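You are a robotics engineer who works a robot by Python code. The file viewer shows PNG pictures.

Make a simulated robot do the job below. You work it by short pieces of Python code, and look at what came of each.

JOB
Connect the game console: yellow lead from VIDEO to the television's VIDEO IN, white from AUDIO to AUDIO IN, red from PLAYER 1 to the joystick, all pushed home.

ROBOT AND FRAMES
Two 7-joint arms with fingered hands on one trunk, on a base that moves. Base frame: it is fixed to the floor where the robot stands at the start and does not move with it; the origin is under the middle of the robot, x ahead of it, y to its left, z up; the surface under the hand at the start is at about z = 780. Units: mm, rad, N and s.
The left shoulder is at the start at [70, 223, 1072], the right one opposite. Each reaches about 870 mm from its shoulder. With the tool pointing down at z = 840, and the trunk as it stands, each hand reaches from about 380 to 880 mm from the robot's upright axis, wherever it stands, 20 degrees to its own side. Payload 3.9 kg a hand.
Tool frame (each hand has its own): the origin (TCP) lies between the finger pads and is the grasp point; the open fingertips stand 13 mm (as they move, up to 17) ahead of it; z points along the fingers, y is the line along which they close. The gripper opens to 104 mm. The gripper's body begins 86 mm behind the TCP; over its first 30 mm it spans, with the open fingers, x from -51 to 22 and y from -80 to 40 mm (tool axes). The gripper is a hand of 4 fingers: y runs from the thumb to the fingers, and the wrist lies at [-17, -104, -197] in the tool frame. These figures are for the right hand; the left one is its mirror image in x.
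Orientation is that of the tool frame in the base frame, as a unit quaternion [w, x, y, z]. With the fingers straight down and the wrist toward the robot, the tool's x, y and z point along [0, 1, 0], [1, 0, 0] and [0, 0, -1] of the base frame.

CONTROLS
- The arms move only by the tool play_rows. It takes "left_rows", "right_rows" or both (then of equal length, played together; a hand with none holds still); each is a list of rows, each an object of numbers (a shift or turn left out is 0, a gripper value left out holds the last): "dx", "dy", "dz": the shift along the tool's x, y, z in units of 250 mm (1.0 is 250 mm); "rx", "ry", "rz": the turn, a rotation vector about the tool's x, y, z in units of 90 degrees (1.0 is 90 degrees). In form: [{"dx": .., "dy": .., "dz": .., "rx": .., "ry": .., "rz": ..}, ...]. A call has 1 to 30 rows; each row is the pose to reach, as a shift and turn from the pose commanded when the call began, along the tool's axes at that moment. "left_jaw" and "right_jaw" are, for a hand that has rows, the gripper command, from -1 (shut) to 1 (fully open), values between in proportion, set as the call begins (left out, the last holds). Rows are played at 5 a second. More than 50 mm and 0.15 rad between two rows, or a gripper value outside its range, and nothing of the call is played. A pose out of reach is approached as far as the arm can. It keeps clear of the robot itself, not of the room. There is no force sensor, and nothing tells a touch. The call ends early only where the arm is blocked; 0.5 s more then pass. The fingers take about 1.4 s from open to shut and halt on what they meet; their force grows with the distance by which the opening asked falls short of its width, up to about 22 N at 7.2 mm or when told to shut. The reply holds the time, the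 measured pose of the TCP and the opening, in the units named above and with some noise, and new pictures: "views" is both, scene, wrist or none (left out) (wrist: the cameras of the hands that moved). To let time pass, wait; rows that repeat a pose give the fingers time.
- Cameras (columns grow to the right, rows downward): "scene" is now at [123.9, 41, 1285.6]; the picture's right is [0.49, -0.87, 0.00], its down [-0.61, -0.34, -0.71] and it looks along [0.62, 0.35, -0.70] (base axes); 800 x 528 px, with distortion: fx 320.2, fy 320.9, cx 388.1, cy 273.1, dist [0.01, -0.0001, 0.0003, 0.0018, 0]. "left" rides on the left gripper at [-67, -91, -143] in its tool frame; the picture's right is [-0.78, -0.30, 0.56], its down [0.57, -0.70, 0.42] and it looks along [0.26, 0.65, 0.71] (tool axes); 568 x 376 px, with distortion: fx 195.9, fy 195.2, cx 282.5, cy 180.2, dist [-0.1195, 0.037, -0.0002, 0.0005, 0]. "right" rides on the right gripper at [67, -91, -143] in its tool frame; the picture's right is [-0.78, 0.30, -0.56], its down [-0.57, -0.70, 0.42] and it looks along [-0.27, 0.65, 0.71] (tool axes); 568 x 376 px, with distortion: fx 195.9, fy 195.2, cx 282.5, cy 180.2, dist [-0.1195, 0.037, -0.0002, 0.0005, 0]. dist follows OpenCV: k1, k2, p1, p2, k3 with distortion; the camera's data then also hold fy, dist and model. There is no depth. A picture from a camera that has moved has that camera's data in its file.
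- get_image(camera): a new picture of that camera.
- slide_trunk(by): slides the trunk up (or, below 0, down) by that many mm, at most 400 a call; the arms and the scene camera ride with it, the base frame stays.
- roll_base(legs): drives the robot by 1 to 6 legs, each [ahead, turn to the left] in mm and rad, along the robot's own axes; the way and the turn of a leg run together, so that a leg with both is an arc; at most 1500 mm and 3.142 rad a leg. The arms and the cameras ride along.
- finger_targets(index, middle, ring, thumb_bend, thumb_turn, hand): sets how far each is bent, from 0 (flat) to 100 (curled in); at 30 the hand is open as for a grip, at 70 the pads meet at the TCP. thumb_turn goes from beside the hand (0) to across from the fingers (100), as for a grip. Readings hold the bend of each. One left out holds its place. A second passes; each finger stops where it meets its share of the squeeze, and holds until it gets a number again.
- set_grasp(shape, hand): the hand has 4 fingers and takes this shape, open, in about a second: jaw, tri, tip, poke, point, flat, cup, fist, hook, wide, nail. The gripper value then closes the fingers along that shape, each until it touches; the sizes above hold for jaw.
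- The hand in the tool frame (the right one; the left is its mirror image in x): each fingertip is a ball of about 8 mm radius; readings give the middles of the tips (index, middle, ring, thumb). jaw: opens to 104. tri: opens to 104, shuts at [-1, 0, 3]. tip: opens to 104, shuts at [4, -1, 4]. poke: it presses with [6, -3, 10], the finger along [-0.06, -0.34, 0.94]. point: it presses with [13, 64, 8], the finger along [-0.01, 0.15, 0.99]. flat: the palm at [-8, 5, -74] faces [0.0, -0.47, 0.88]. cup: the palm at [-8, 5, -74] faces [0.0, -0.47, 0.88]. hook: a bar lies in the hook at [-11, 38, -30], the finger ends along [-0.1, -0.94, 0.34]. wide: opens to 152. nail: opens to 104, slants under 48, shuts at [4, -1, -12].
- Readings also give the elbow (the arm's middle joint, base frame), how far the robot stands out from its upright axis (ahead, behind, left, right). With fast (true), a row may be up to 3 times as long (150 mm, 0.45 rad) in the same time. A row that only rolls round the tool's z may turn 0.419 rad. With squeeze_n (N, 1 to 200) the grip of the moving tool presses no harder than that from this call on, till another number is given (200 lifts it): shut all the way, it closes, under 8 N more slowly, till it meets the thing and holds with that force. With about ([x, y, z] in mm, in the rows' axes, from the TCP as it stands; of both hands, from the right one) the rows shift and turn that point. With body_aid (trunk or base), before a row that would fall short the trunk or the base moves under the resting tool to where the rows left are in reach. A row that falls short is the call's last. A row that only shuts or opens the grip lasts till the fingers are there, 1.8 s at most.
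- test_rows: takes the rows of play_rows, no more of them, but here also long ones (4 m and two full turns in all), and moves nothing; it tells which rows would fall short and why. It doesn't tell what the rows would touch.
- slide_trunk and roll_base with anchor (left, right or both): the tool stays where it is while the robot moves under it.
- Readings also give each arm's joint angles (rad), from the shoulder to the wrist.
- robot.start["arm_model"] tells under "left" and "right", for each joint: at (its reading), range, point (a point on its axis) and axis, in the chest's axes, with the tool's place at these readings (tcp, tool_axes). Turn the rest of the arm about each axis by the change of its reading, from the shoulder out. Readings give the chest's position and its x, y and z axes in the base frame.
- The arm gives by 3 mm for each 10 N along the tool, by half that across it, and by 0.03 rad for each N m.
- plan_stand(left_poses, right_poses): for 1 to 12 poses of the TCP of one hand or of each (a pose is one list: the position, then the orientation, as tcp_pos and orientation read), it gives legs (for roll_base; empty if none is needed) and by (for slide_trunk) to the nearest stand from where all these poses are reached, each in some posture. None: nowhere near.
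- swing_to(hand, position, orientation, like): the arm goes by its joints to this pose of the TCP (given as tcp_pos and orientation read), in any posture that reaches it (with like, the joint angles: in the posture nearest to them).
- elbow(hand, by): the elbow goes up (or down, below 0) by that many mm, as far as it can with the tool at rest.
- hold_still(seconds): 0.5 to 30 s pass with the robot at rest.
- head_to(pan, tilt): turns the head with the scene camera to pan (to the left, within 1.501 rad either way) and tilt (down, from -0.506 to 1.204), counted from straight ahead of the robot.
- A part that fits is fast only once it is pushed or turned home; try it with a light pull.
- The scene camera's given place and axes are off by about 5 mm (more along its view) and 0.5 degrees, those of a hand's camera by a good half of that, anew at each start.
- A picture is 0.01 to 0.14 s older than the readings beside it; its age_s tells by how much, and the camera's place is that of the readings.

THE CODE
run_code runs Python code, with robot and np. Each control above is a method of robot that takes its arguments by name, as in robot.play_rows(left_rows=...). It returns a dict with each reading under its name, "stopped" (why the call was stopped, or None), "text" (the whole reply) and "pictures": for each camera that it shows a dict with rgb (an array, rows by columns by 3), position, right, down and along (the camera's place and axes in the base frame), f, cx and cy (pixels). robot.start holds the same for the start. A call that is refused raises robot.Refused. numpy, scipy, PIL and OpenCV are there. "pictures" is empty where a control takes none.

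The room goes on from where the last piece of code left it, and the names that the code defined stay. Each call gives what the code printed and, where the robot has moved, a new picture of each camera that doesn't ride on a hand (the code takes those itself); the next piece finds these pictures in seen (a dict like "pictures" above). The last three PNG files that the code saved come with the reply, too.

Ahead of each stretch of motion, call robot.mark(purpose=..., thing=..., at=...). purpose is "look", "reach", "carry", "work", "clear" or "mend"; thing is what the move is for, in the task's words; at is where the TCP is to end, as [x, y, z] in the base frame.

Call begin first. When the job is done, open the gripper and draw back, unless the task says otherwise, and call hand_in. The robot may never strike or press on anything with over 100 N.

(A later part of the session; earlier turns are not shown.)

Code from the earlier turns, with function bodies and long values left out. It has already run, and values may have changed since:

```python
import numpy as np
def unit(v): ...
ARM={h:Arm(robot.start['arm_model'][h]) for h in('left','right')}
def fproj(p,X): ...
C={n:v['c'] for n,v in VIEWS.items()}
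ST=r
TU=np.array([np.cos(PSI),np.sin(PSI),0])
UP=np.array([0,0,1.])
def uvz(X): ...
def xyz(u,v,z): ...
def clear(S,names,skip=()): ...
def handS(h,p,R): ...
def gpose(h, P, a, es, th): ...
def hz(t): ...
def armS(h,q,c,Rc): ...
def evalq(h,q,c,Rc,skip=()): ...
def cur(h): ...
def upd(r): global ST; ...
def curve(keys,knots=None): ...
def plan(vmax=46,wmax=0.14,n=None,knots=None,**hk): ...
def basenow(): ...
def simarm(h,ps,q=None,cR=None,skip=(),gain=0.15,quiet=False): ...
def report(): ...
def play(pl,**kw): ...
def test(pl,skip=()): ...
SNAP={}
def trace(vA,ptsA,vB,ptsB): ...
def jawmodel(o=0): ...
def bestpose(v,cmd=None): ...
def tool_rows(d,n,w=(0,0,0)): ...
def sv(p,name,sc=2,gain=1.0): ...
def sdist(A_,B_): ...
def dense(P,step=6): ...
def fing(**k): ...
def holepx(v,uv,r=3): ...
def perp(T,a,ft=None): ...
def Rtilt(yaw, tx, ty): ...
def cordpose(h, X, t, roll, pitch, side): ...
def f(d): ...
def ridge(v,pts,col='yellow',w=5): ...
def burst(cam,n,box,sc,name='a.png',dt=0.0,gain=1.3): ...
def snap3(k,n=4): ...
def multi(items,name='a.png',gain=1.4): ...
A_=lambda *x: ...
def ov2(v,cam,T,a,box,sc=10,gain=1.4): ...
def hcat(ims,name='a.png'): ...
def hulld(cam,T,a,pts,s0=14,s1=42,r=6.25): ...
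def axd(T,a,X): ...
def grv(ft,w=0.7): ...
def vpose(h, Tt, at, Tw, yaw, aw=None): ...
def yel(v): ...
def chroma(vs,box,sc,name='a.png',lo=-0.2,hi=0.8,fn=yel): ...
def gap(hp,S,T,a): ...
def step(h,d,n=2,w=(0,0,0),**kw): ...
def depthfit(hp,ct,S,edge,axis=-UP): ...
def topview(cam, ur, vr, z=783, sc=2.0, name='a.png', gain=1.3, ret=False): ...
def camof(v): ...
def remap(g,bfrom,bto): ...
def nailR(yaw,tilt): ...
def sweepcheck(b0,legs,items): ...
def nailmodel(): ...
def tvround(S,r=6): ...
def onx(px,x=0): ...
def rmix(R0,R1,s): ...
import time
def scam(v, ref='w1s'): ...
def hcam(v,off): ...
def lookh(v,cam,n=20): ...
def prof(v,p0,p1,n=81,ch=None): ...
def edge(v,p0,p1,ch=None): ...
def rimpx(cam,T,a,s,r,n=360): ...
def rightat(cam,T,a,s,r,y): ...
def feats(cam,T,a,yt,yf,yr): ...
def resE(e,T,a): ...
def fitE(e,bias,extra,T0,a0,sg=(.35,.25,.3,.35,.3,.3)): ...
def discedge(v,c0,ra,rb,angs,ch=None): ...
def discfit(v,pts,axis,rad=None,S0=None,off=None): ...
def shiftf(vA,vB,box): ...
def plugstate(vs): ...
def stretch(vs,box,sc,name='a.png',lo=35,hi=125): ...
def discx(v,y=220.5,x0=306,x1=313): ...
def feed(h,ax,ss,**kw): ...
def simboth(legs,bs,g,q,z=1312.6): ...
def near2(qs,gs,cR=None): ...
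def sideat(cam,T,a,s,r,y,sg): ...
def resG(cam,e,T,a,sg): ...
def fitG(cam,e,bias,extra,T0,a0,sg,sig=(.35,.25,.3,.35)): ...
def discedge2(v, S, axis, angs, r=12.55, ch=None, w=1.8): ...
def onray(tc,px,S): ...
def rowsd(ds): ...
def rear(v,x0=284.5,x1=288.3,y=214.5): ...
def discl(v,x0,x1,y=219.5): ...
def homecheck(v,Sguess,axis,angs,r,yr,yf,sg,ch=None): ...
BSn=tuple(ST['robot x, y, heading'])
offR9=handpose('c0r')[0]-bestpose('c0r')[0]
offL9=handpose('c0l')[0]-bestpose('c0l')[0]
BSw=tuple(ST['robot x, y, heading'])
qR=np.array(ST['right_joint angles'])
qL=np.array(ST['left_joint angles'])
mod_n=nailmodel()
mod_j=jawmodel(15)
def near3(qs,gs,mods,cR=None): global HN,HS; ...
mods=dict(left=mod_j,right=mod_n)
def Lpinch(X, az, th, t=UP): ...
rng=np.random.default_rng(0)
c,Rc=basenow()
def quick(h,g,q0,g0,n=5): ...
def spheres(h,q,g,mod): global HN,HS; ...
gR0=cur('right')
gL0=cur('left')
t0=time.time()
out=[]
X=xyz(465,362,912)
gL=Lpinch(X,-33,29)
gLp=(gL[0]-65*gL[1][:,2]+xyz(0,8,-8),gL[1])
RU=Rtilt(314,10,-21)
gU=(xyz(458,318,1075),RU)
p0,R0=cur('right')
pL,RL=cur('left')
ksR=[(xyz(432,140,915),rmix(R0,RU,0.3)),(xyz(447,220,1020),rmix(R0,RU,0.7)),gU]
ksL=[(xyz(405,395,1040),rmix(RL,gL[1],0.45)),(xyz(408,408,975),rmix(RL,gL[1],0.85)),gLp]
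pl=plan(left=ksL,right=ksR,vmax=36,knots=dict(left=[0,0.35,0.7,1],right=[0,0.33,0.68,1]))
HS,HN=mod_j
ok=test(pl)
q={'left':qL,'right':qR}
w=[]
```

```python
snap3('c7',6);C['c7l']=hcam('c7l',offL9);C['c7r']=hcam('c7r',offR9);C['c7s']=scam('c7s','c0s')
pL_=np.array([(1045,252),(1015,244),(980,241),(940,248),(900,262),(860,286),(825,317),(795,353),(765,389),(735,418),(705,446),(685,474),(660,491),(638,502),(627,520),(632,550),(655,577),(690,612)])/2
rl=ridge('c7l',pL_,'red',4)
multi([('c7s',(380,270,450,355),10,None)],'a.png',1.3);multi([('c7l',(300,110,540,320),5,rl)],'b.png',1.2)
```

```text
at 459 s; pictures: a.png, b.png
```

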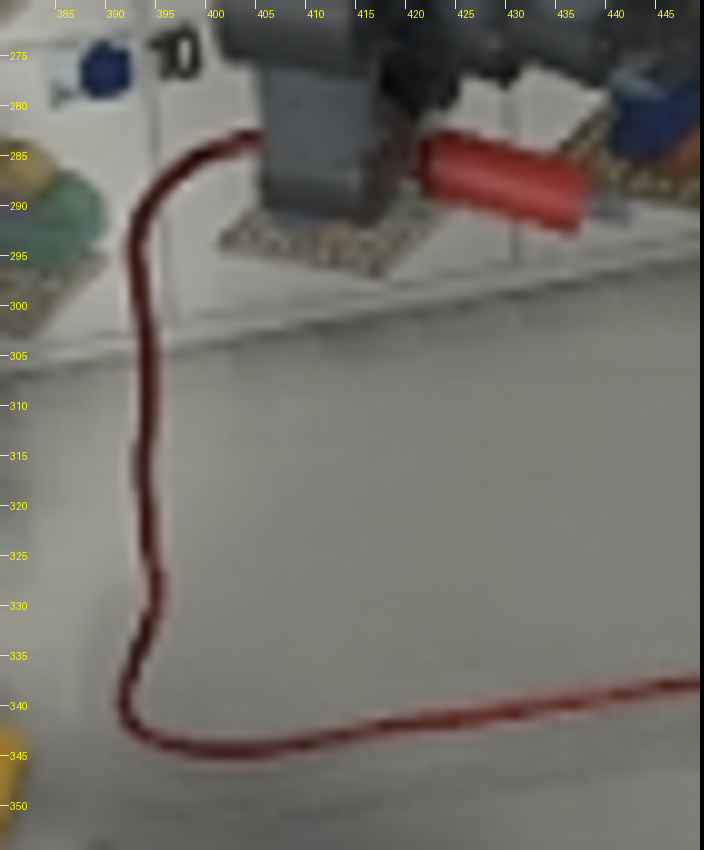

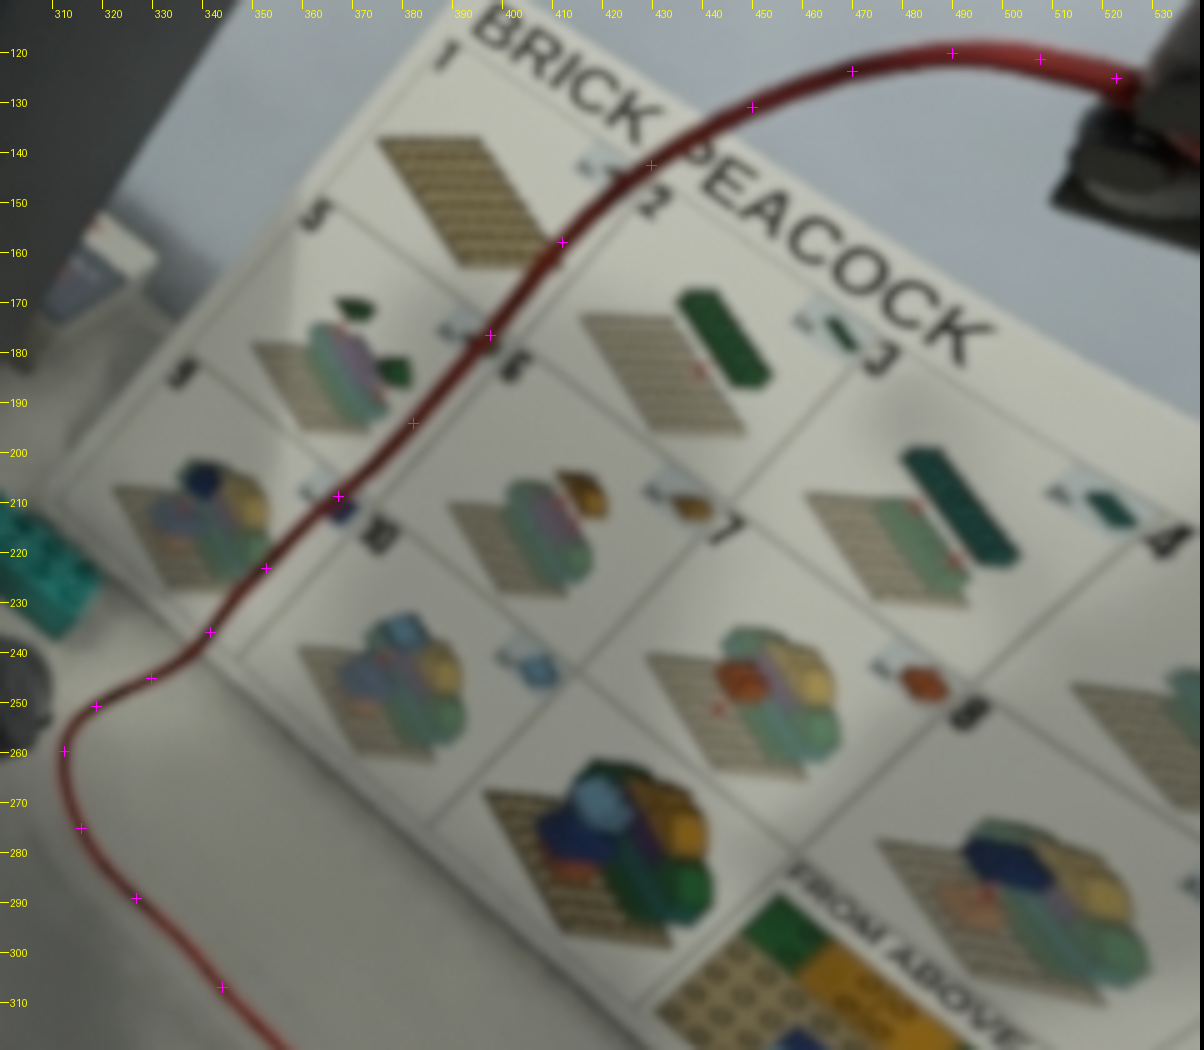

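```python
pR_=np.array([(548,427),(525,421),(500,413),(475,402),(455,393),(440,382),(431,373)])/2
rr=ridge('c7r',pR_,'red',3)
pS_=[(404,283.3),(399,285.5),(395.3,289),(393.2,294),(393.6,300),(394.3,307),(393.7,315),(394.3,323),(395.2,328),(393.8,333),(392,339),(393.5,343)]
rs=ridge('c7s',pS_,'red',2)
t1=trace('c7l',rl[1:15],'c7r',np.vstack([rr,[(207,186),(195,190)]]));t2=trace('c7l',rl[1:15],'c7s',rs)
print(np.c_[uvz(t1[:,:3]),t1[:,3],uvz(t2[:,:3]),t2[:,3]].round(1))
multi([('c7r',(185,165,285,225),12,np.vstack([rr]))],'a.png',1.2)
```

```text
[[ 466.6  335.2 1081.2    0.6  465.7  335.5 1081.1    4.3]
 [ 469.6  341.6 1078.     0.4  469.6  341.6 1078.     0.3]
 [ 474.3  347.3 1071.2    0.1  473.3  347.5 1071.1    0.2]
 [ 478.5  352.6 1060.9    0.3  477.5  352.7 1060.9    0.1]
 [ 484.4  356.4 1045.8    0.4  480.5  356.9 1046.2    0.1]
 [ 489.2  357.5 1026.9    0.3  455.   361.8 1033.1    0. ]
 [ 491.   354.9 1005.3    0.3  492.   354.8 1005.     0. ]
 [ 491.1  353.2  981.5    0.1  487.4  353.7  983.     0.1]
 [ 491.2  353.1  957.8    0.1  489.5  353.4  958.8    0. ]
 [ 490.1  352.7  932.2    0.   472.7  355.4  943.6    0. ]
 [ 488.9  351.   908.3    0.1  481.   352.3  914.4    0. ]
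 [ 487.3  352.6  885.8    0.1  483.6  353.2  889.1    0. ]
 [ 485.2  357.1  866.9    0.3  484.5  357.2  867.6    0. ]
 [ 485.2  353.9  845.1    0.2  517.   349.2  809.5    0. ]]
at 459 s; pictures: a.png
```

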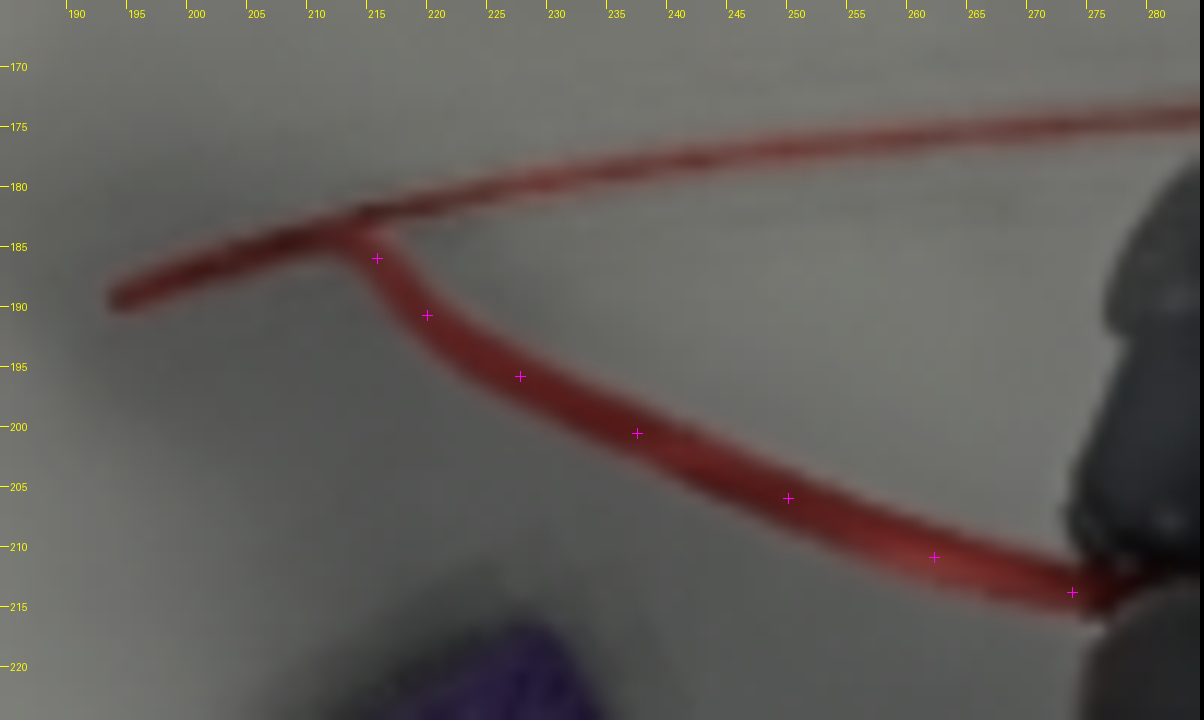

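```python
X=xyz(490.3,352.8,936);gL=Lpinch(X,-33,24);gL=(gL[0]+1.3*gL[1][:,2],gL[1]);HS,HN=mod_j
bp=bestpose('c7l');hp=(bp[0]+offL9,bp[1]);cordR=np.c_[dense(t1[:,:3],4),np.full(len(dense(t1[:,:3],4)),2)]
pl=plan(left=[(gL[0]-offL9,gL[1])],n=7);ok=test(pl);print([round(sdist(handS('left',*x),cordR),1) for x in pl['left']])
qg=simarm('left',pl['left'],quiet=True);print(near3(dict(left=qg,right=np.array(ST['right_joint angles'])),dict(left=gL,right=cur('right')),mods))
if ok:
    robot.mark(purpose='reach',thing='red lead, its cord',at=[float(x) for x in gL[0].round()])
    r=play(pl);snap3('c8',5);C['c8l']=hcam('c8l',offL9);C['c8r']=hcam('c8r',offR9);bp=bestpose('c8l');hp=(bp[0]+offL9,bp[1]);print(hp[1].T@(X-hp[0]))
    P=hp[0]+np.array([[1,0,3.]])@hp[1].T
    multi([('c8l',(245,175,335,265),9,fproj(C['c8l'],np.vstack([t1[7:12,:3],P]))),('c8r',(160,160,260,250),9,fproj(C['c8r'],np.vstack([hp[0]+np.array(ST['left_fingertips'])@hp[1].T,X])))],'a.png',1.4)
```

```text
left 7 rows hand (45.4, 'TV', 'index', 1) arm (154.2, 'TV', 'fore', 6) marg (0.15, 5, 6) self 62.6 q [ 1.55 -0.09 -2.03  1.45 -2.71  1.61  0.55] elbow [ 288.  598. 1273.]
['every row is in reach']
[72.2, 57.7, 43.9, 31.4, 21.8, 18.2, 18.2]
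(72, 'cam', 'thumb')
left err [-0.61 -1.25 -3.83] mrad [5.03 3.25 2.78]
["left joints allow a turn about the tool's z of: [0.524, -4.363]"]
[-0.95  1.49  0.12]
at 461 s; pictures: scene, a.png
```

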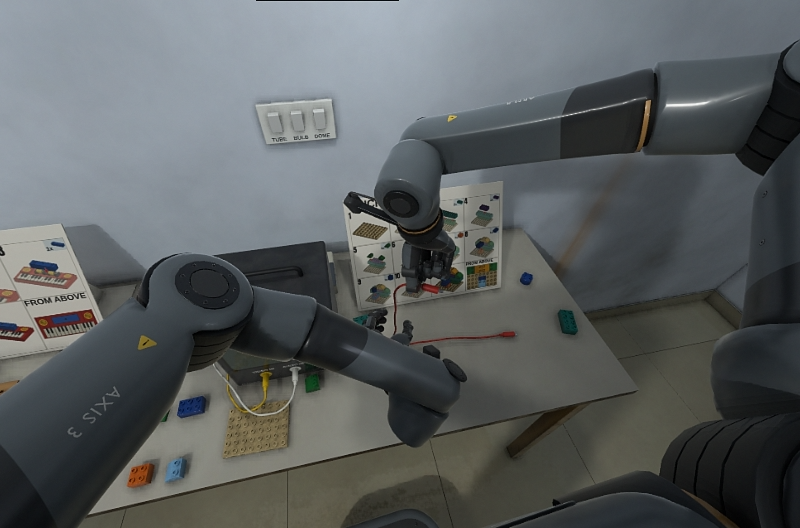

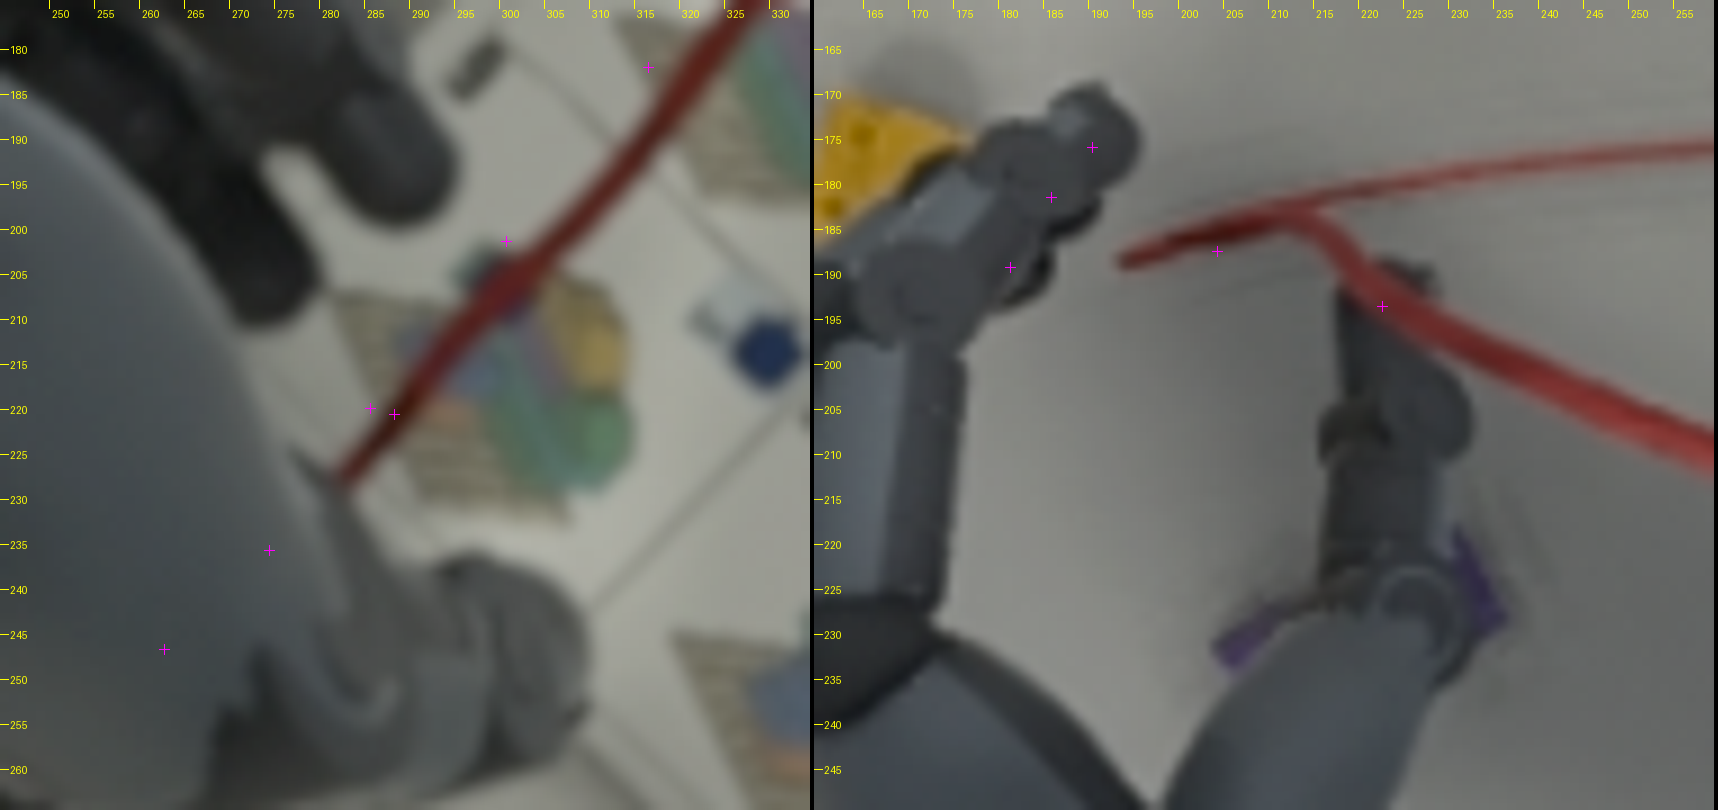

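```python
rl2=ridge('c8l',[(284,226),(290,218.5),(297,210),(305,202),(314,192),(322,182)],'red',4)
rr2=ridge('c8r',[(213,183.5),(209,184),(205,185),(201,186.3),(197,187.7),(194,188.7)],'red',2.5);print(rr2.round(1))
t3=trace('c8l',rl2,'c8r',rr2);print(np.c_[(t3[:,:3]-hp[0])@hp[1],t3[:,3]].round(1))
```

```text
[[213.  183.2]
 [209.  183.7]
 [205.  184.9]
 [200.9 186.1]
 [196.9 187.4]
 [193.9 188.5]]
[[ 10.    1.2   9.5   0.2]
 [ -1.2   0.6   5.    0.2]
 [-12.    2.2  -0.4   0.1]
 [-23.1   1.7  -3.8   0.2]
 [-35.3   1.5  -9.1   0.1]
 [-45.7   2.4 -14.    0.3]]
at 461 s; pictures: none, as the robot has not moved
```

```python
r=upd(robot.play_rows(left_rows=tool_rows(A_(0.5,0.3,3.8),2)));print(hp[1].T@(cur('left')[0]-bp[0]))
r=upd(robot.play_rows(left_rows=[{}],left_jaw=-1));print(r['stopped'],ST['left_fingertips'],ST['left_width'],ST['left_bend'],ST['right_fingertips'])
snap3('c9',4);multi([('c9l',(245,175,335,265),9,None),('c9r',(160,160,300,250),6,None)],'a.png',1.5)
```

```text
[-2.58  0.69  2.83]
None [[-6.9, 6.7, 5.3], [10.6, 4.2, 5.4], [30.0, 3.9, -0.1], [0.9, -9.1, 4.6]] 0.1 [67.0, 70.0, 71.0, 70.0, 100.0] [[8.1, 4.5, -12.0], [-10.8, -3.6, -51.8], [-30.4, -6.2, -59.8], [0.8, -11.2, -13.2]]
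at 464 s; pictures: scene, a.png
```

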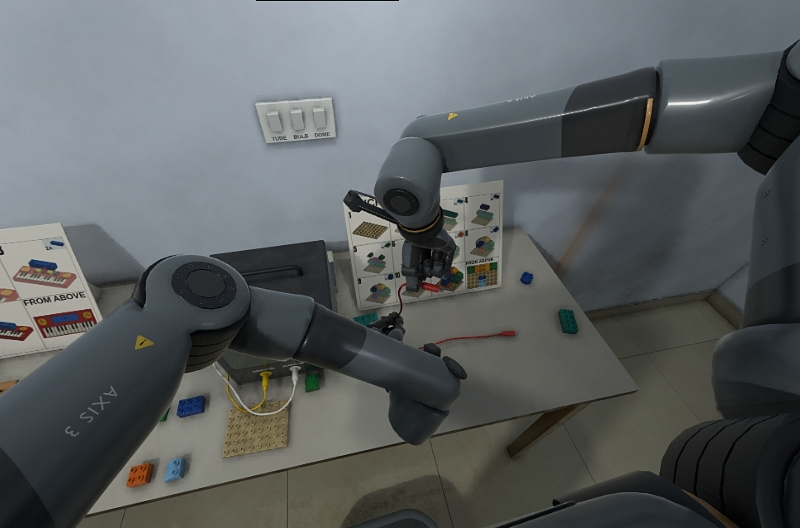

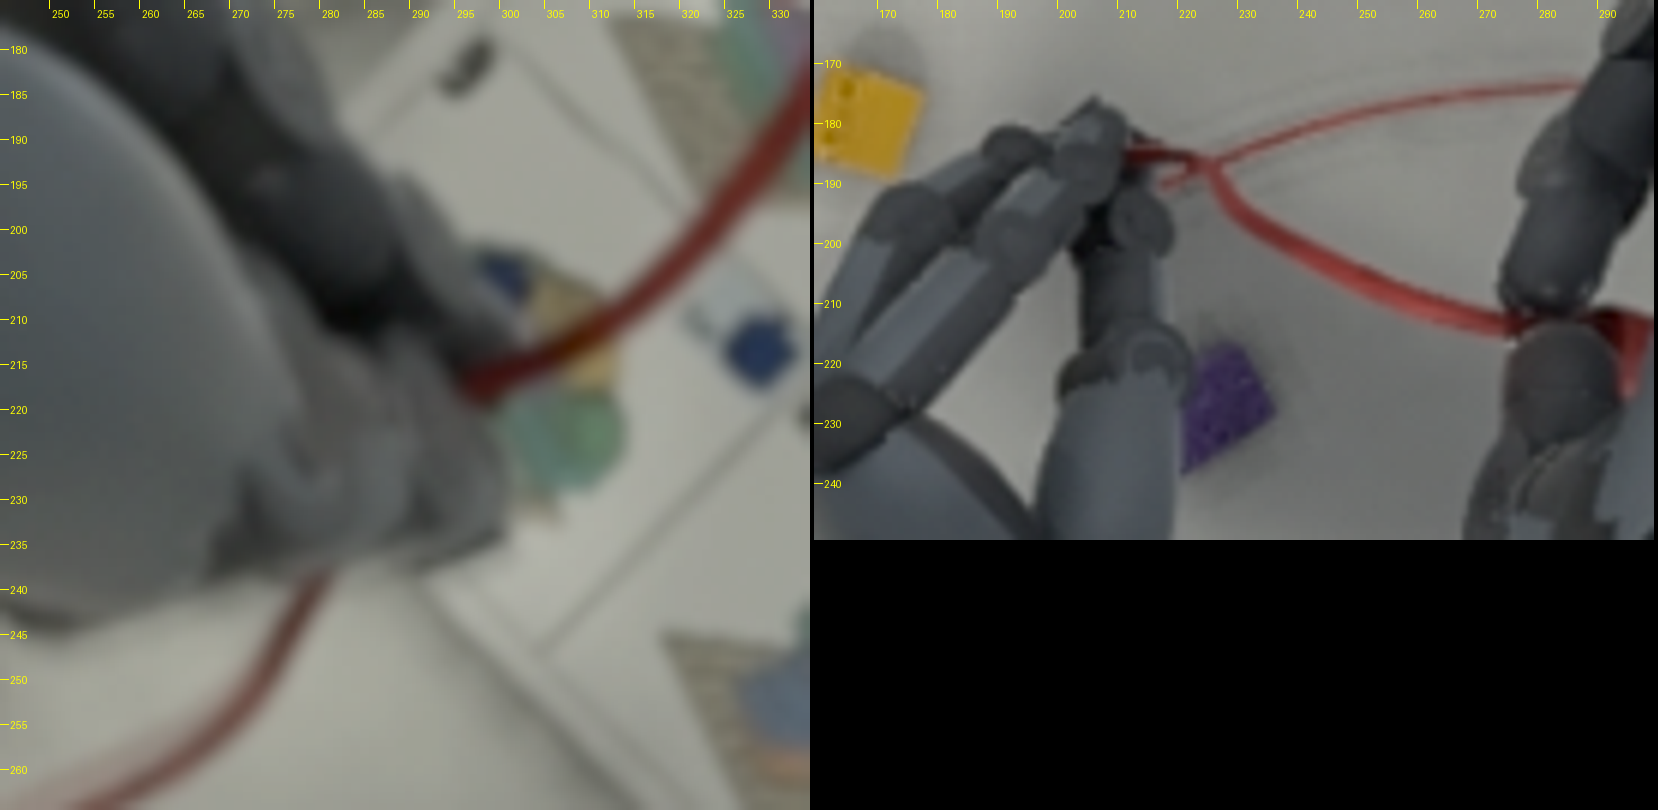

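```python
import inspect, linecache
snap3('n0')
sv(SNAP['n0s']['p'],'a.png',2,1.2);sv(SNAP['n0l']['p'],'b.png',2,1.3);sv(SNAP['n0r']['p'],'c.png',2,1.3)
report()
```

```text
left [463.7 387.1 936.1] w 0.1 q [ 1.46 -0.03 -1.95  1.47 -2.83  1.65  0.46] elbow [290.4, 620.3, 1250.2] arm (149.6, 'TV', 'fore') hand (56.0, 'TV', 'index')
right [ 431.5  351.9 1073.5] w 0.8 q [ 1.72  1.2  -1.77  1.89 -1.56  1.45 -1.35] elbow [299.5, 94.0, 1420.5] arm (259.4, 'TV', 'fore') hand (152.7, 'TV', 'thumb')
t 463.4 chest [-44.1, 458.0, 1311.1] [-45.0, 460.3, 0.132]
at 464 s; pictures: a.png, b.png, c.png
```

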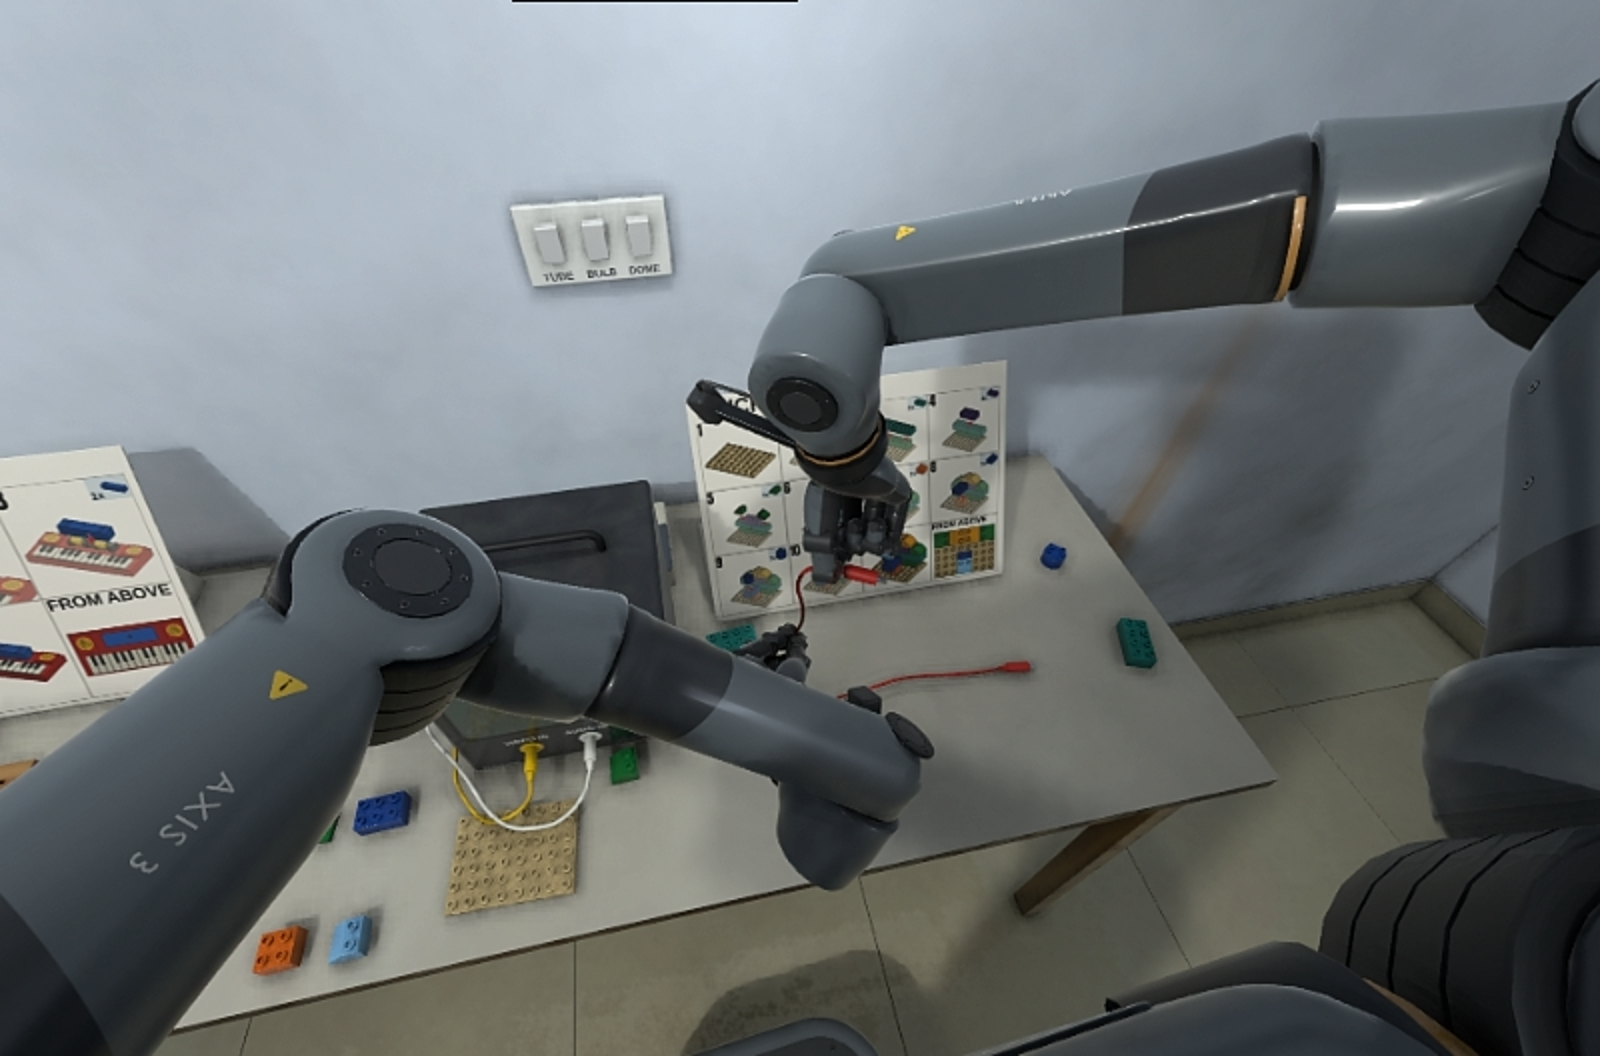

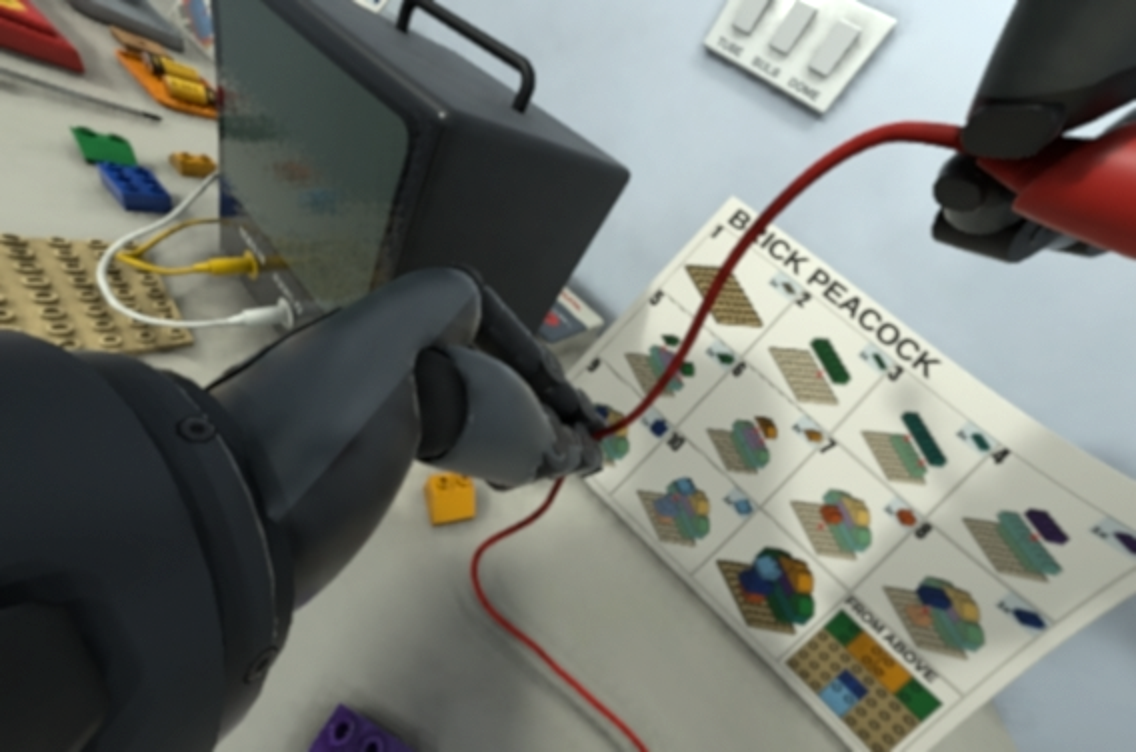

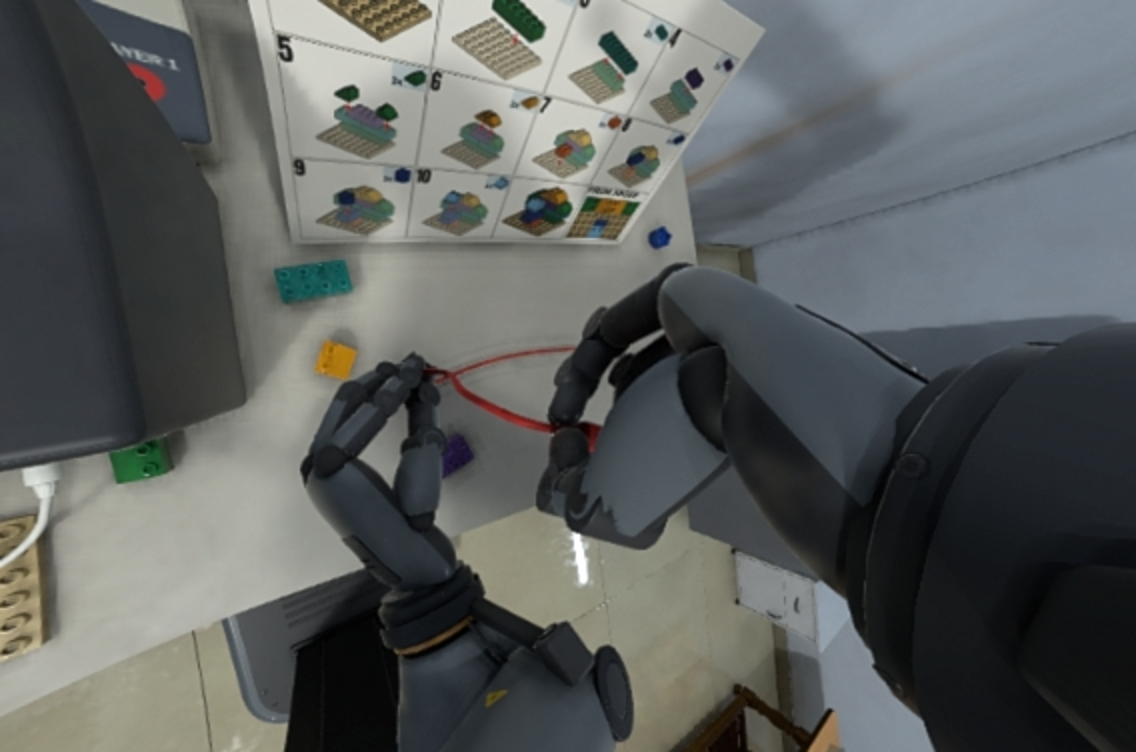

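```python
import re
c,Rc=basenow();qL=np.array(ST['left_joint angles']);qR=np.array(ST['right_joint angles']);gL0=cur('left');gR0=cur('right')
print(uvz(np.r_[BSw[:2],0]),np.degrees(np.arctan2(TU[1],TU[0])),uvz(hz(0.)),uvz(np.r_[BSn[:2],0]))
mod_o=jawmodel(14);mod_j0=jawmodel(0)
def hang(gL):
    p,R=gL;i=-R[:,0];ih=unit(i*[1,1,0]);el=np.arcsin(i[2])
    Bx=p+ih*(42+35*el);Ax=p-ih*(52-35*el)
    cB=dense([p,p+25*i,Bx+UP*(-10+25*el),Bx-UP*(175-35*el)],5);cA=dense([p,p-35*i,Ax-UP*(30+25*el),Ax-UP*430],5)
    return np.c_[cB,np.where(np.arange(len(cB))>len(cB)-10,7,2)],np.c_[cA,np.full(len(cA),2)],Ax-UP*430
for az in (-20,5,25):
  for th in (60,72):
    gL=Lpinch(xyz(480,280,1320),az,th);HS,HN=mod_j0;q,ok=quick('left',gL,qL,gL0,10);e=evalq('left',q,c,Rc);cB,cA,TA=hang(gL)
    print('L',az,th,ok,q.round(2),e['marg'],e['j'],e['self'],uvz(TA).round());SL=spheres('left',q,gL,mod_j0)
    for es in (-70,-55,-40,-27):
        g=gpose('right',TA+26*UP,-UP,hz(np.radians(es)),np.radians(57));q2,ok2=quick('right',g,qR,gR0,10);SR=spheres('right',q2,g,mod_o);e2=evalq('right',q2,c,Rc);far=SR[np.linalg.norm(SR[:,:3]-g[0],axis=1)>70]
        print('    es',es,ok2,q2.round(2),e2['marg'],'LR',round(sdist(SL,SR)),'B',round(sdist(cB,SR)),'cord',round(sdist(cA,far)),clear(handS('right',*g),HN))
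```

```text
[ -9.46 462.4    0.  ] 4.411775022507339 [ 1. -0.  0.] [ 81.89 560.86   0.  ]
L -20 60 True [ 2.18  0.1  -1.27  1.05 -1.84  1.98 -0.56] 0.03 6 65.1 [448. 292. 893.]
    es -70 True [ 1.24  0.94 -1.87  1.18 -0.8   1.56 -0.28] 0.45 LR 106 B 9 cord 4 (126.7, 'table', 'index')
    es -55 True [ 1.28  0.84 -1.88  1.11 -0.92  1.66 -0.44] 0.34 LR 85 B -16 cord 4 (115.9, 'card', 'cam')
    es -40 True [ 1.32  0.76 -1.9   1.08 -1.04  1.73 -0.59] 0.28 LR 67 B -31 cord 4 (107.2, 'card', 'cam')
    es -27 True [ 1.36  0.71 -1.92  1.08 -1.16  1.76 -0.72] 0.25 LR 53 B -16 cord -3 (105.7, 'TV', 'wrist')
L -20 72 True [ 2.27  0.03 -1.4   0.81 -1.61  1.98 -0.78] 0.03 6 51.8 [441. 294. 893.]
    es -70 True [ 1.25  0.95 -1.87  1.21 -0.8   1.55 -0.27] 0.46 LR 106 B 2 cord 4 (126.7, 'table', 'index')
    es -55 True [ 1.29  0.86 -1.89  1.14 -0.92  1.65 -0.42] 0.36 LR 85 B -20 cord 4 (121.4, 'card', 'cam')
    es -40 True [ 1.33  0.78 -1.9   1.11 -1.04  1.72 -0.57] 0.29 LR 68 B -40 cord 4 (112.7, 'card', 'cam')
    es -27 True [ 1.36  0.72 -1.92  1.12 -1.16  1.75 -0.7 ] 0.26 LR 54 B -22 cord 0 (103.7, 'TV', 'wrist')
L 5 60 True [ 2.51 -0.2  -1.99  0.52 -1.02  1.98 -0.48] 0.03 6 9.9 [446. 277. 893.]
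    es -70 True [ 1.24  0.97 -1.88  1.19 -0.8   1.57 -0.3 ] 0.44 LR 112 B 38 cord 4 (126.7, 'table', 'index')
    es -55 True [ 1.28  0.88 -1.89  1.12 -0.92  1.66 -0.46] 0.34 LR 92 B 12 cord 4 (117.6, 'card', 'cam')
    es -40 True [ 1.32  0.8  -1.91  1.1  -1.05  1.72 -0.61] 0.28 LR 74 B -11 cord 4 (108.9, 'card', 'cam')
    es -27 True [ 1.36  0.75 -1.93  1.11 -1.17  1.75 -0.73] 0.26 LR 58 B -25 cord -5 (109.7, 'card', 'cam')
L 5 72 False [ 2.57 -0.28 -2.54  0.43 -0.39  1.98 -0.74] 0.03 3 3.0 [439. 276. 893.]
    es -70 True [ 1.24  0.99 -1.88  1.22 -0.8   1.55 -0.3 ] 0.46 LR 115 B 34 cord 4 (126.7, 'table', 'index')
    es -55 True [ 1.28  0.9  -1.9   1.16 -0.93  1.65 -0.44] 0.36 LR 93 B 7 cord 4 (123.4, 'card', 'cam')
    es -40 True [ 1.33  0.82 -1.91  1.13 -1.06  1.71 -0.59] 0.3 LR 75 B -15 cord 4 (114.8, 'card', 'cam')
    es -27 True [ 1.36  0.76 -1.93  1.14 -1.17  1.74 -0.72] 0.27 LR 63 B -31 cord -2 (115.5, 'card', 'cam')
L 25 60 False [ 2.6  -0.37 -2.54  0.45 -0.42  1.98 -0.3 ] 0.03 3 -10.3 [449. 266. 893.]
    es -70 True [ 1.24  0.98 -1.88  1.17 -0.8   1.58 -0.33] 0.43 LR 87 B 65 cord 4 (126.7, 'table', 'index')
    es -55 True [ 1.28  0.89 -1.9   1.11 -0.93  1.67 -0.48] 0.33 LR 77 B 37 cord 4 (114.9, 'card', 'cam')
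    es -40 True [ 1.32  0.81 -1.92  1.08 -1.06  1.73 -0.63] 0.28 LR 69 B 11 cord 4 (106.2, 'card', 'cam')
    es -27 True [ 1.36  0.76 -1.93  1.1  -1.18  1.75 -0.76] 0.26 LR 55 B -11 cord -8 (107.0, 'card', 'cam')
L 25 72 False [ 2.53 -0.37 -2.54  0.4  -0.35  1.98 -0.36] 0.03 3 -1.4 [443. 263. 893.]
    es -70 True [ 1.24  1.   -1.89  1.2  -0.81  1.57 -0.33] 0.44 LR 92 B 62 cord 4 (126.7, 'table', 'index')
    es -55 True [ 1.28  0.91 -1.9   1.14 -0.93  1.66 -0.48] 0.35 LR 80 B 33 cord 4 (120.2, 'card', 'cam')
    es -40 True [ 1.32  0.84 -1.92  1.12 -1.06  1.72 -0.62] 0.29 LR 70 B 5 cord 4 (111.5, 'card', 'cam')
    es -27 True [ 1.36  0.78 -1.93  1.14 -1.18  1.74 -0.74] 0.27 LR 60 B -14 cord -6 (112.3, 'card', 'cam')
at 464 s; pictures: none, as the robot has not moved
```

```python
rng=np.random.default_rng(1);t0=time.time();out=[]
while time.time()-t0<55:
    X=xyz(rng.uniform(430,540),rng.uniform(220,340),rng.uniform(1250,1330));az=rng.uniform(-40,50);roll=rng.uniform(-45,30);pitch=rng.uniform(10,50)
    gL=cordpose('left',X,hz(np.radians(az)),roll,pitch,-1);q,ok=quick('left',gL,qL,gL0,6)
    if not ok or q[5]<0.6: continue
    HS,HN=mod_j0;e=evalq('left',q,c,Rc)
    if e['marg']<0.17 or e['self']<45: continue
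    cB,cA,TA=hang(gL);SL=spheres('left',q,gL,mod_j0)
    for es in (-95,-75,-58):
        g=gpose('right',TA+26*UP,-UP,hz(np.radians(es)),np.radians(57));q2,ok2=quick('right',g,qR,gR0,5)
        if not ok2: continue
        SR=spheres('right',q2,g,mod_o);e2=evalq('right',q2,c,Rc);hc=clear(handS('right',*g),HN)[0];lr=sdist(SL,SR);b=sdist(cB,SR)
        out.append((round(min(b,lr-15,hc,e2['marg']*200,e['marg']*250)),uvz(X).round().tolist(),round(az),round(roll),round(pitch),es,'LR',round(lr),'B',round(b),hc,e['marg'],e['self'],e2['marg']))
print(len(out))
for es in (-95,-75,-58):
    for x in sorted([o for o in out if o[5]==es],key=lambda x:-x[0])[:9]: print(x)
```

```text
929
(90, [533.0, 306.0, 1284.0], -13, -38, 43, -95, 'LR', 144, 'B', 93, 89.7, 0.38, 119.3, 0.58)
(90, [506.0, 285.0, 1313.0], -16, -44, 41, -95, 'LR', 148, 'B', 90, 118.5, 0.4, 118.1, 0.63)
(88, [517.0, 314.0, 1302.0], -9, -45, 46, -95, 'LR', 150, 'B', 108, 107.7, 0.35, 122.9, 0.62)
(87, [530.0, 252.0, 1292.0], -19, -38, 45, -95, 'LR', 133, 'B', 87, 98.3, 0.41, 107.5, 0.52)
(87, [466.0, 292.0, 1323.0], -25, -41, 49, -95, 'LR', 153, 'B', 87, 129.0, 0.4, 120.8, 0.72)
(85, [538.0, 293.0, 1284.0], -5, -42, 38, -95, 'LR', 142, 'B', 101, 90.2, 0.34, 115.1, 0.55)
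(85, [517.0, 303.0, 1279.0], -7, -43, 34, -95, 'LR', 146, 'B', 92, 84.8, 0.37, 121.9, 0.63)
(82, [536.0, 307.0, 1293.0], -15, -33, 49, -95, 'LR', 144, 'B', 94, 99.2, 0.33, 114.0, 0.56)
(82, [519.0, 235.0, 1294.0], -7, -42, 32, -95, 'LR', 133, 'B', 88, 99.6, 0.33, 100.3, 0.54)
(77, [517.0, 314.0, 1302.0], -9, -45, 46, -75, 'LR', 120, 'B', 77, 99.5, 0.35, 122.9, 0.4)
(68, [506.0, 314.0, 1294.0], -14, -34, 48, -75, 'LR', 118, 'B', 68, 99.8, 0.27, 116.6, 0.43)
(66, [538.0, 293.0, 1284.0], -5, -42, 38, -75, 'LR', 108, 'B', 66, 74.8, 0.34, 115.1, 0.33)
(64, [524.0, 332.0, 1328.0], -4, -40, 32, -75, 'LR', 134, 'B', 64, 110.5, 0.27, 117.4, 0.4)
(61, [536.0, 307.0, 1293.0], -15, -33, 49, -75, 'LR', 111, 'B', 61, 76.4, 0.33, 114.0, 0.33)
(61, [539.0, 310.0, 1318.0], -10, -37, 39, -75, 'LR', 122, 'B', 61, 89.8, 0.31, 112.6, 0.34)
(60, [466.0, 292.0, 1323.0], -25, -41, 49, -75, 'LR', 126, 'B', 60, 129.0, 0.4, 120.8, 0.51)
(60, [533.0, 306.0, 1284.0], -13, -38, 43, -75, 'LR', 111, 'B', 60, 77.7, 0.38, 119.3, 0.35)
(60, [517.0, 303.0, 1279.0], -7, -43, 34, -75, 'LR', 114, 'B', 60, 84.8, 0.37, 121.9, 0.42)
(49, [479.0, 301.0, 1325.0], -5, -45, 44, -58, 'LR', 100, 'B', 49, 120.7, 0.21, 115.3, 0.36)
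(46, [525.0, 281.0, 1330.0], -1, -44, 42, -58, 'LR', 91, 'B', 46, 83.2, 0.24, 105.5, 0.23)
(45, [523.0, 340.0, 1264.0], 6, -38, 37, -58, 'LR', 87, 'B', 46, 52.2, 0.18, 120.1, 0.26)
(45, [452.0, 307.0, 1324.0], -10, -42, 48, -58, 'LR', 104, 'B', 48, 129.2, 0.18, 116.2, 0.42)
(44, [517.0, 314.0, 1302.0], -9, -45, 46, -58, 'LR', 91, 'B', 44, 76.2, 0.35, 122.9, 0.27)
(43, [527.0, 248.0, 1260.0], 30, -43, 15, -58, 'LR', 73, 'B', 43, 50.8, 0.18, 95.2, 0.24)
(35, [506.0, 314.0, 1294.0], -14, -34, 48, -58, 'LR', 89, 'B', 35, 79.4, 0.27, 116.6, 0.3)
(32, [461.0, 335.0, 1266.0], -4, -36, 33, -58, 'LR', 101, 'B', 32, 72.0, 0.2, 124.7, 0.45)
(32, [538.0, 293.0, 1284.0], -5, -42, 38, -58, 'LR', 83, 'B', 32, 51.5, 0.34, 115.1, 0.21)
at 464 s; pictures: none, as the robot has not moved
```

```python
gLF=cordpose('left',xyz(505,300,1305),hz(np.radians(-12)),-38,38,-1);RLF=gLF[1]
print('cord dir in R now',uvz(gR0[1]@A_(0.8,-0.6,0)).round(2),'measured',uvz(t1[0,:3]).round(),uvz(t1[2,:3]).round(),uvz(gR0[0]).round())
rng=np.random.default_rng(2);t0=time.time();out=[]
while time.time()-t0<45:
    XL=xyz(rng.uniform(470,505),rng.uniform(300,345),rng.uniform(1090,1150));gL=(XL,RLF);q,ok=quick('left',gL,qL,gL0,5)
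    HS,HN=mod_j0;e=evalq('left',q,c,Rc)
    if not ok or e['marg']<0.2: continue
    SL=spheres('left',q,gL,mod_j0)
    for k in range(12):
        az=rng.uniform(-70,0);r_=rng.uniform(70,125);dz=rng.uniform(20,110)
        if np.hypot(r_,dz)>128: continue
        Rr=(rng.uniform(290,360),rng.uniform(-35,15),rng.uniform(-35,15));RU=Rtilt(*Rr);gU=(XL+r_*hz(np.radians(az))-dz*UP,RU);d=RU@A_(0.8,-0.6,0)
        qU,ok=quick('right',gU,qR,gR0,4)
        if not ok: continue
        HS,HN=mod_n;eU=evalq('right',qU,c,Rc);hU=clear(handS('right',*gU),HN)[0]
        if eU['marg']<0.15 or hU<40: continue
        s=sdist(SL,spheres('right',qU,gU,mod_n));ang=np.degrees(np.arccos(d@unit(XL+30*UP-gU[0])))
        out.append((round(min(s,45)+0.25*dz-0.15*ang),round(s),uvz(XL).round().tolist(),round(az),round(r_),round(dz),np.round(Rr).tolist(),round(ang),eU['marg'],hU))
print(len(out))
for x in sorted(out,key=lambda x:-x[0])[:14]: print(x)
```

```text
cord dir in R now [0.17 0.98 0.08] measured [ 467.  335. 1081.] [ 474.  347. 1071.] [ 457.  318. 1074.]
2356
(67, 65, [472.0, 332.0, 1146.0], -66, 77, 98, [337.0, -32.0, -26.0], 19, 0.6, 194.7)
(67, 59, [490.0, 305.0, 1123.0], -65, 73, 102, [335.0, -26.0, -32.0], 24, 0.65, 161.8)
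(64, 48, [492.0, 331.0, 1139.0], -27, 78, 96, [347.0, -24.0, -29.0], 35, 0.56, 135.0)
(64, 47, [472.0, 342.0, 1108.0], -64, 80, 99, [334.0, -6.0, -33.0], 37, 0.82, 163.4)
(64, 55, [493.0, 311.0, 1141.0], -51, 79, 91, [355.0, -25.0, -19.0], 26, 0.35, 161.1)
(63, 51, [472.0, 318.0, 1120.0], -53, 72, 86, [344.0, -26.0, -34.0], 22, 0.47, 168.3)
(63, 67, [484.0, 328.0, 1150.0], -56, 91, 80, [356.0, -25.0, -25.0], 16, 0.29, 173.7)
(63, 66, [486.0, 304.0, 1123.0], -54, 97, 83, [352.0, -14.0, -33.0], 21, 0.35, 145.0)
(63, 51, [475.0, 316.0, 1130.0], -44, 80, 85, [356.0, -21.0, -26.0], 25, 0.37, 161.8)
(62, 48, [488.0, 309.0, 1143.0], -46, 74, 91, [358.0, -33.0, 6.0], 37, 0.44, 183.3)
(62, 69, [477.0, 311.0, 1092.0], -63, 95, 74, [341.0, -33.0, -17.0], 12, 0.54, 172.6)
(62, 47, [474.0, 307.0, 1098.0], -55, 85, 91, [324.0, -7.0, -34.0], 42, 0.81, 152.0)
(62, 47, [498.0, 338.0, 1117.0], -57, 76, 81, [333.0, -34.0, -18.0], 22, 0.61, 167.8)
(62, 45, [498.0, 342.0, 1135.0], -37, 75, 89, [331.0, -32.0, -33.0], 32, 0.83, 143.8)
at 464 s; pictures: none, as the robot has not moved
```

```python
gL1=(xyz(480,322,1125),RLF);gR1=(xyz(516,255,1030),Rtilt(330,-25,-28))
ksL=[(xyz(488,348,985),rmix(gL0[1],RLF,0.3)),(xyz(483,337,1060),rmix(gL0[1],RLF,0.7)),gL1]
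ksR=[(xyz(487,278,1068),rmix(gR0[1],gR1[1],0.4)),(xyz(508,259,1048),rmix(gR0[1],gR1[1],0.8)),gR1]
pl=plan(left=ksL,right=ksR,vmax=26,wmax=0.10,knots=dict(left=[0,0.33,0.68,1],right=[0,0.33,0.68,1]));HS,HN=mod_j0;ok=test(pl)
def both(pl,mods_,q=None):
    q=dict(q or {h:np.array(ST[h+'_joint angles']) for h in('left','right')});w=[];n=len(next(iter(pl.values())))
    for i in range(n):
        for h in pl: q[h]=simarm(h,[pl[h][i]],q[h],quiet=True)
        w.append(near3(q,{h:(pl[h][i] if h in pl else cur(h)) for h in q},mods_)[0])
    return w,q
w,q1=both(pl,dict(left=mod_j0,right=mod_n));ch=[round(np.linalg.norm(a[0]-b[0])) for a,b in zip(pl['left'],pl['right'])];print(w,ch)
if ok and min(w)>25 and max(ch)<150:
    robot.mark(purpose='carry',thing='red lead',at=[float(x) for x in gL1[0].round()])
    r=play(pl);report();print(ST['left_fingertips'],ST['right_fingertips'])
    snap3('n1',3);sv(SNAP['n1l']['p'],'a.png',2,1.3);sv(SNAP['n1r']['p'],'b.png',2,1.3);multi([('n1s',(330,200,560,420),4,None)],'c.png',1.2)
```

```text
left 13 rows hand (56.5, 'TV', 'mid', 0) arm (149.4, 'TV', 'fore', 0) marg (0.04, 5, 0) self 97.1 q [ 1.58  0.41 -1.29  1.69 -2.06  1.51  0.19] elbow [ 305.  723. 1342.]
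right 13 rows hand (158.5, 'TV', 'thumb', 0) arm (262.3, 'TV', 'fore', 0) marg (0.59, 6, 0) self 186.3 q [ 1.38  1.59 -1.77  1.84 -1.37  0.64 -2.01] elbow [ 212.    4. 1382.]
['every row is in reach']
[69, 65, 63, 68, 66, 51, 41, 33, 34, 41, 46, 49, 51] [142, 135, 124, 113, 102, 90, 83, 82, 88, 100, 110, 118, 122]
left err [0.39 2.33 0.6 ] mrad [-5.92 -0.31  1.33]
right err [ 2.04 -0.24  1.3 ] mrad [ 1.39  0.89 -3.76]
["left joints allow a turn about the tool's z of: [1.745, -4.189]", "right joints allow a turn about the tool's z of: [5.76, -0.349]"]
left [ 454.2  360.3 1125.6] w 0.1 q [ 1.62  0.43 -1.34  1.7  -2.02  1.47  0.21] elbow [308.6, 723.0, 1355.0] arm (277.1, 'TV', 'fore') hand (129.6, 'TV', 'index')
right [ 496.9  293.7 1031.3] w 0.7 q [ 1.36  1.59 -1.75  1.84 -1.38  0.64 -2.  ] elbow [215.5, 3.9, 1383.2] arm (322.2, 'card', 'fore') hand (174.7, 'card', 'index')
t 467.1 chest [-42.4, 458.4, 1313.6] [-45.0, 460.3, 0.132]
[[-6.3, 1.2, 4.4], [11.1, 3.0, 4.8], [29.6, 0.7, -0.3], [1.2, -6.8, 3.5]] [[8.1, 4.5, -12.0], [-10.8, -3.6, -51.8], [-30.4, -6.2, -59.8], [0.8, -11.2, -13.2]]
at 467 s; pictures: scene, a.png, b.png, c.png
```

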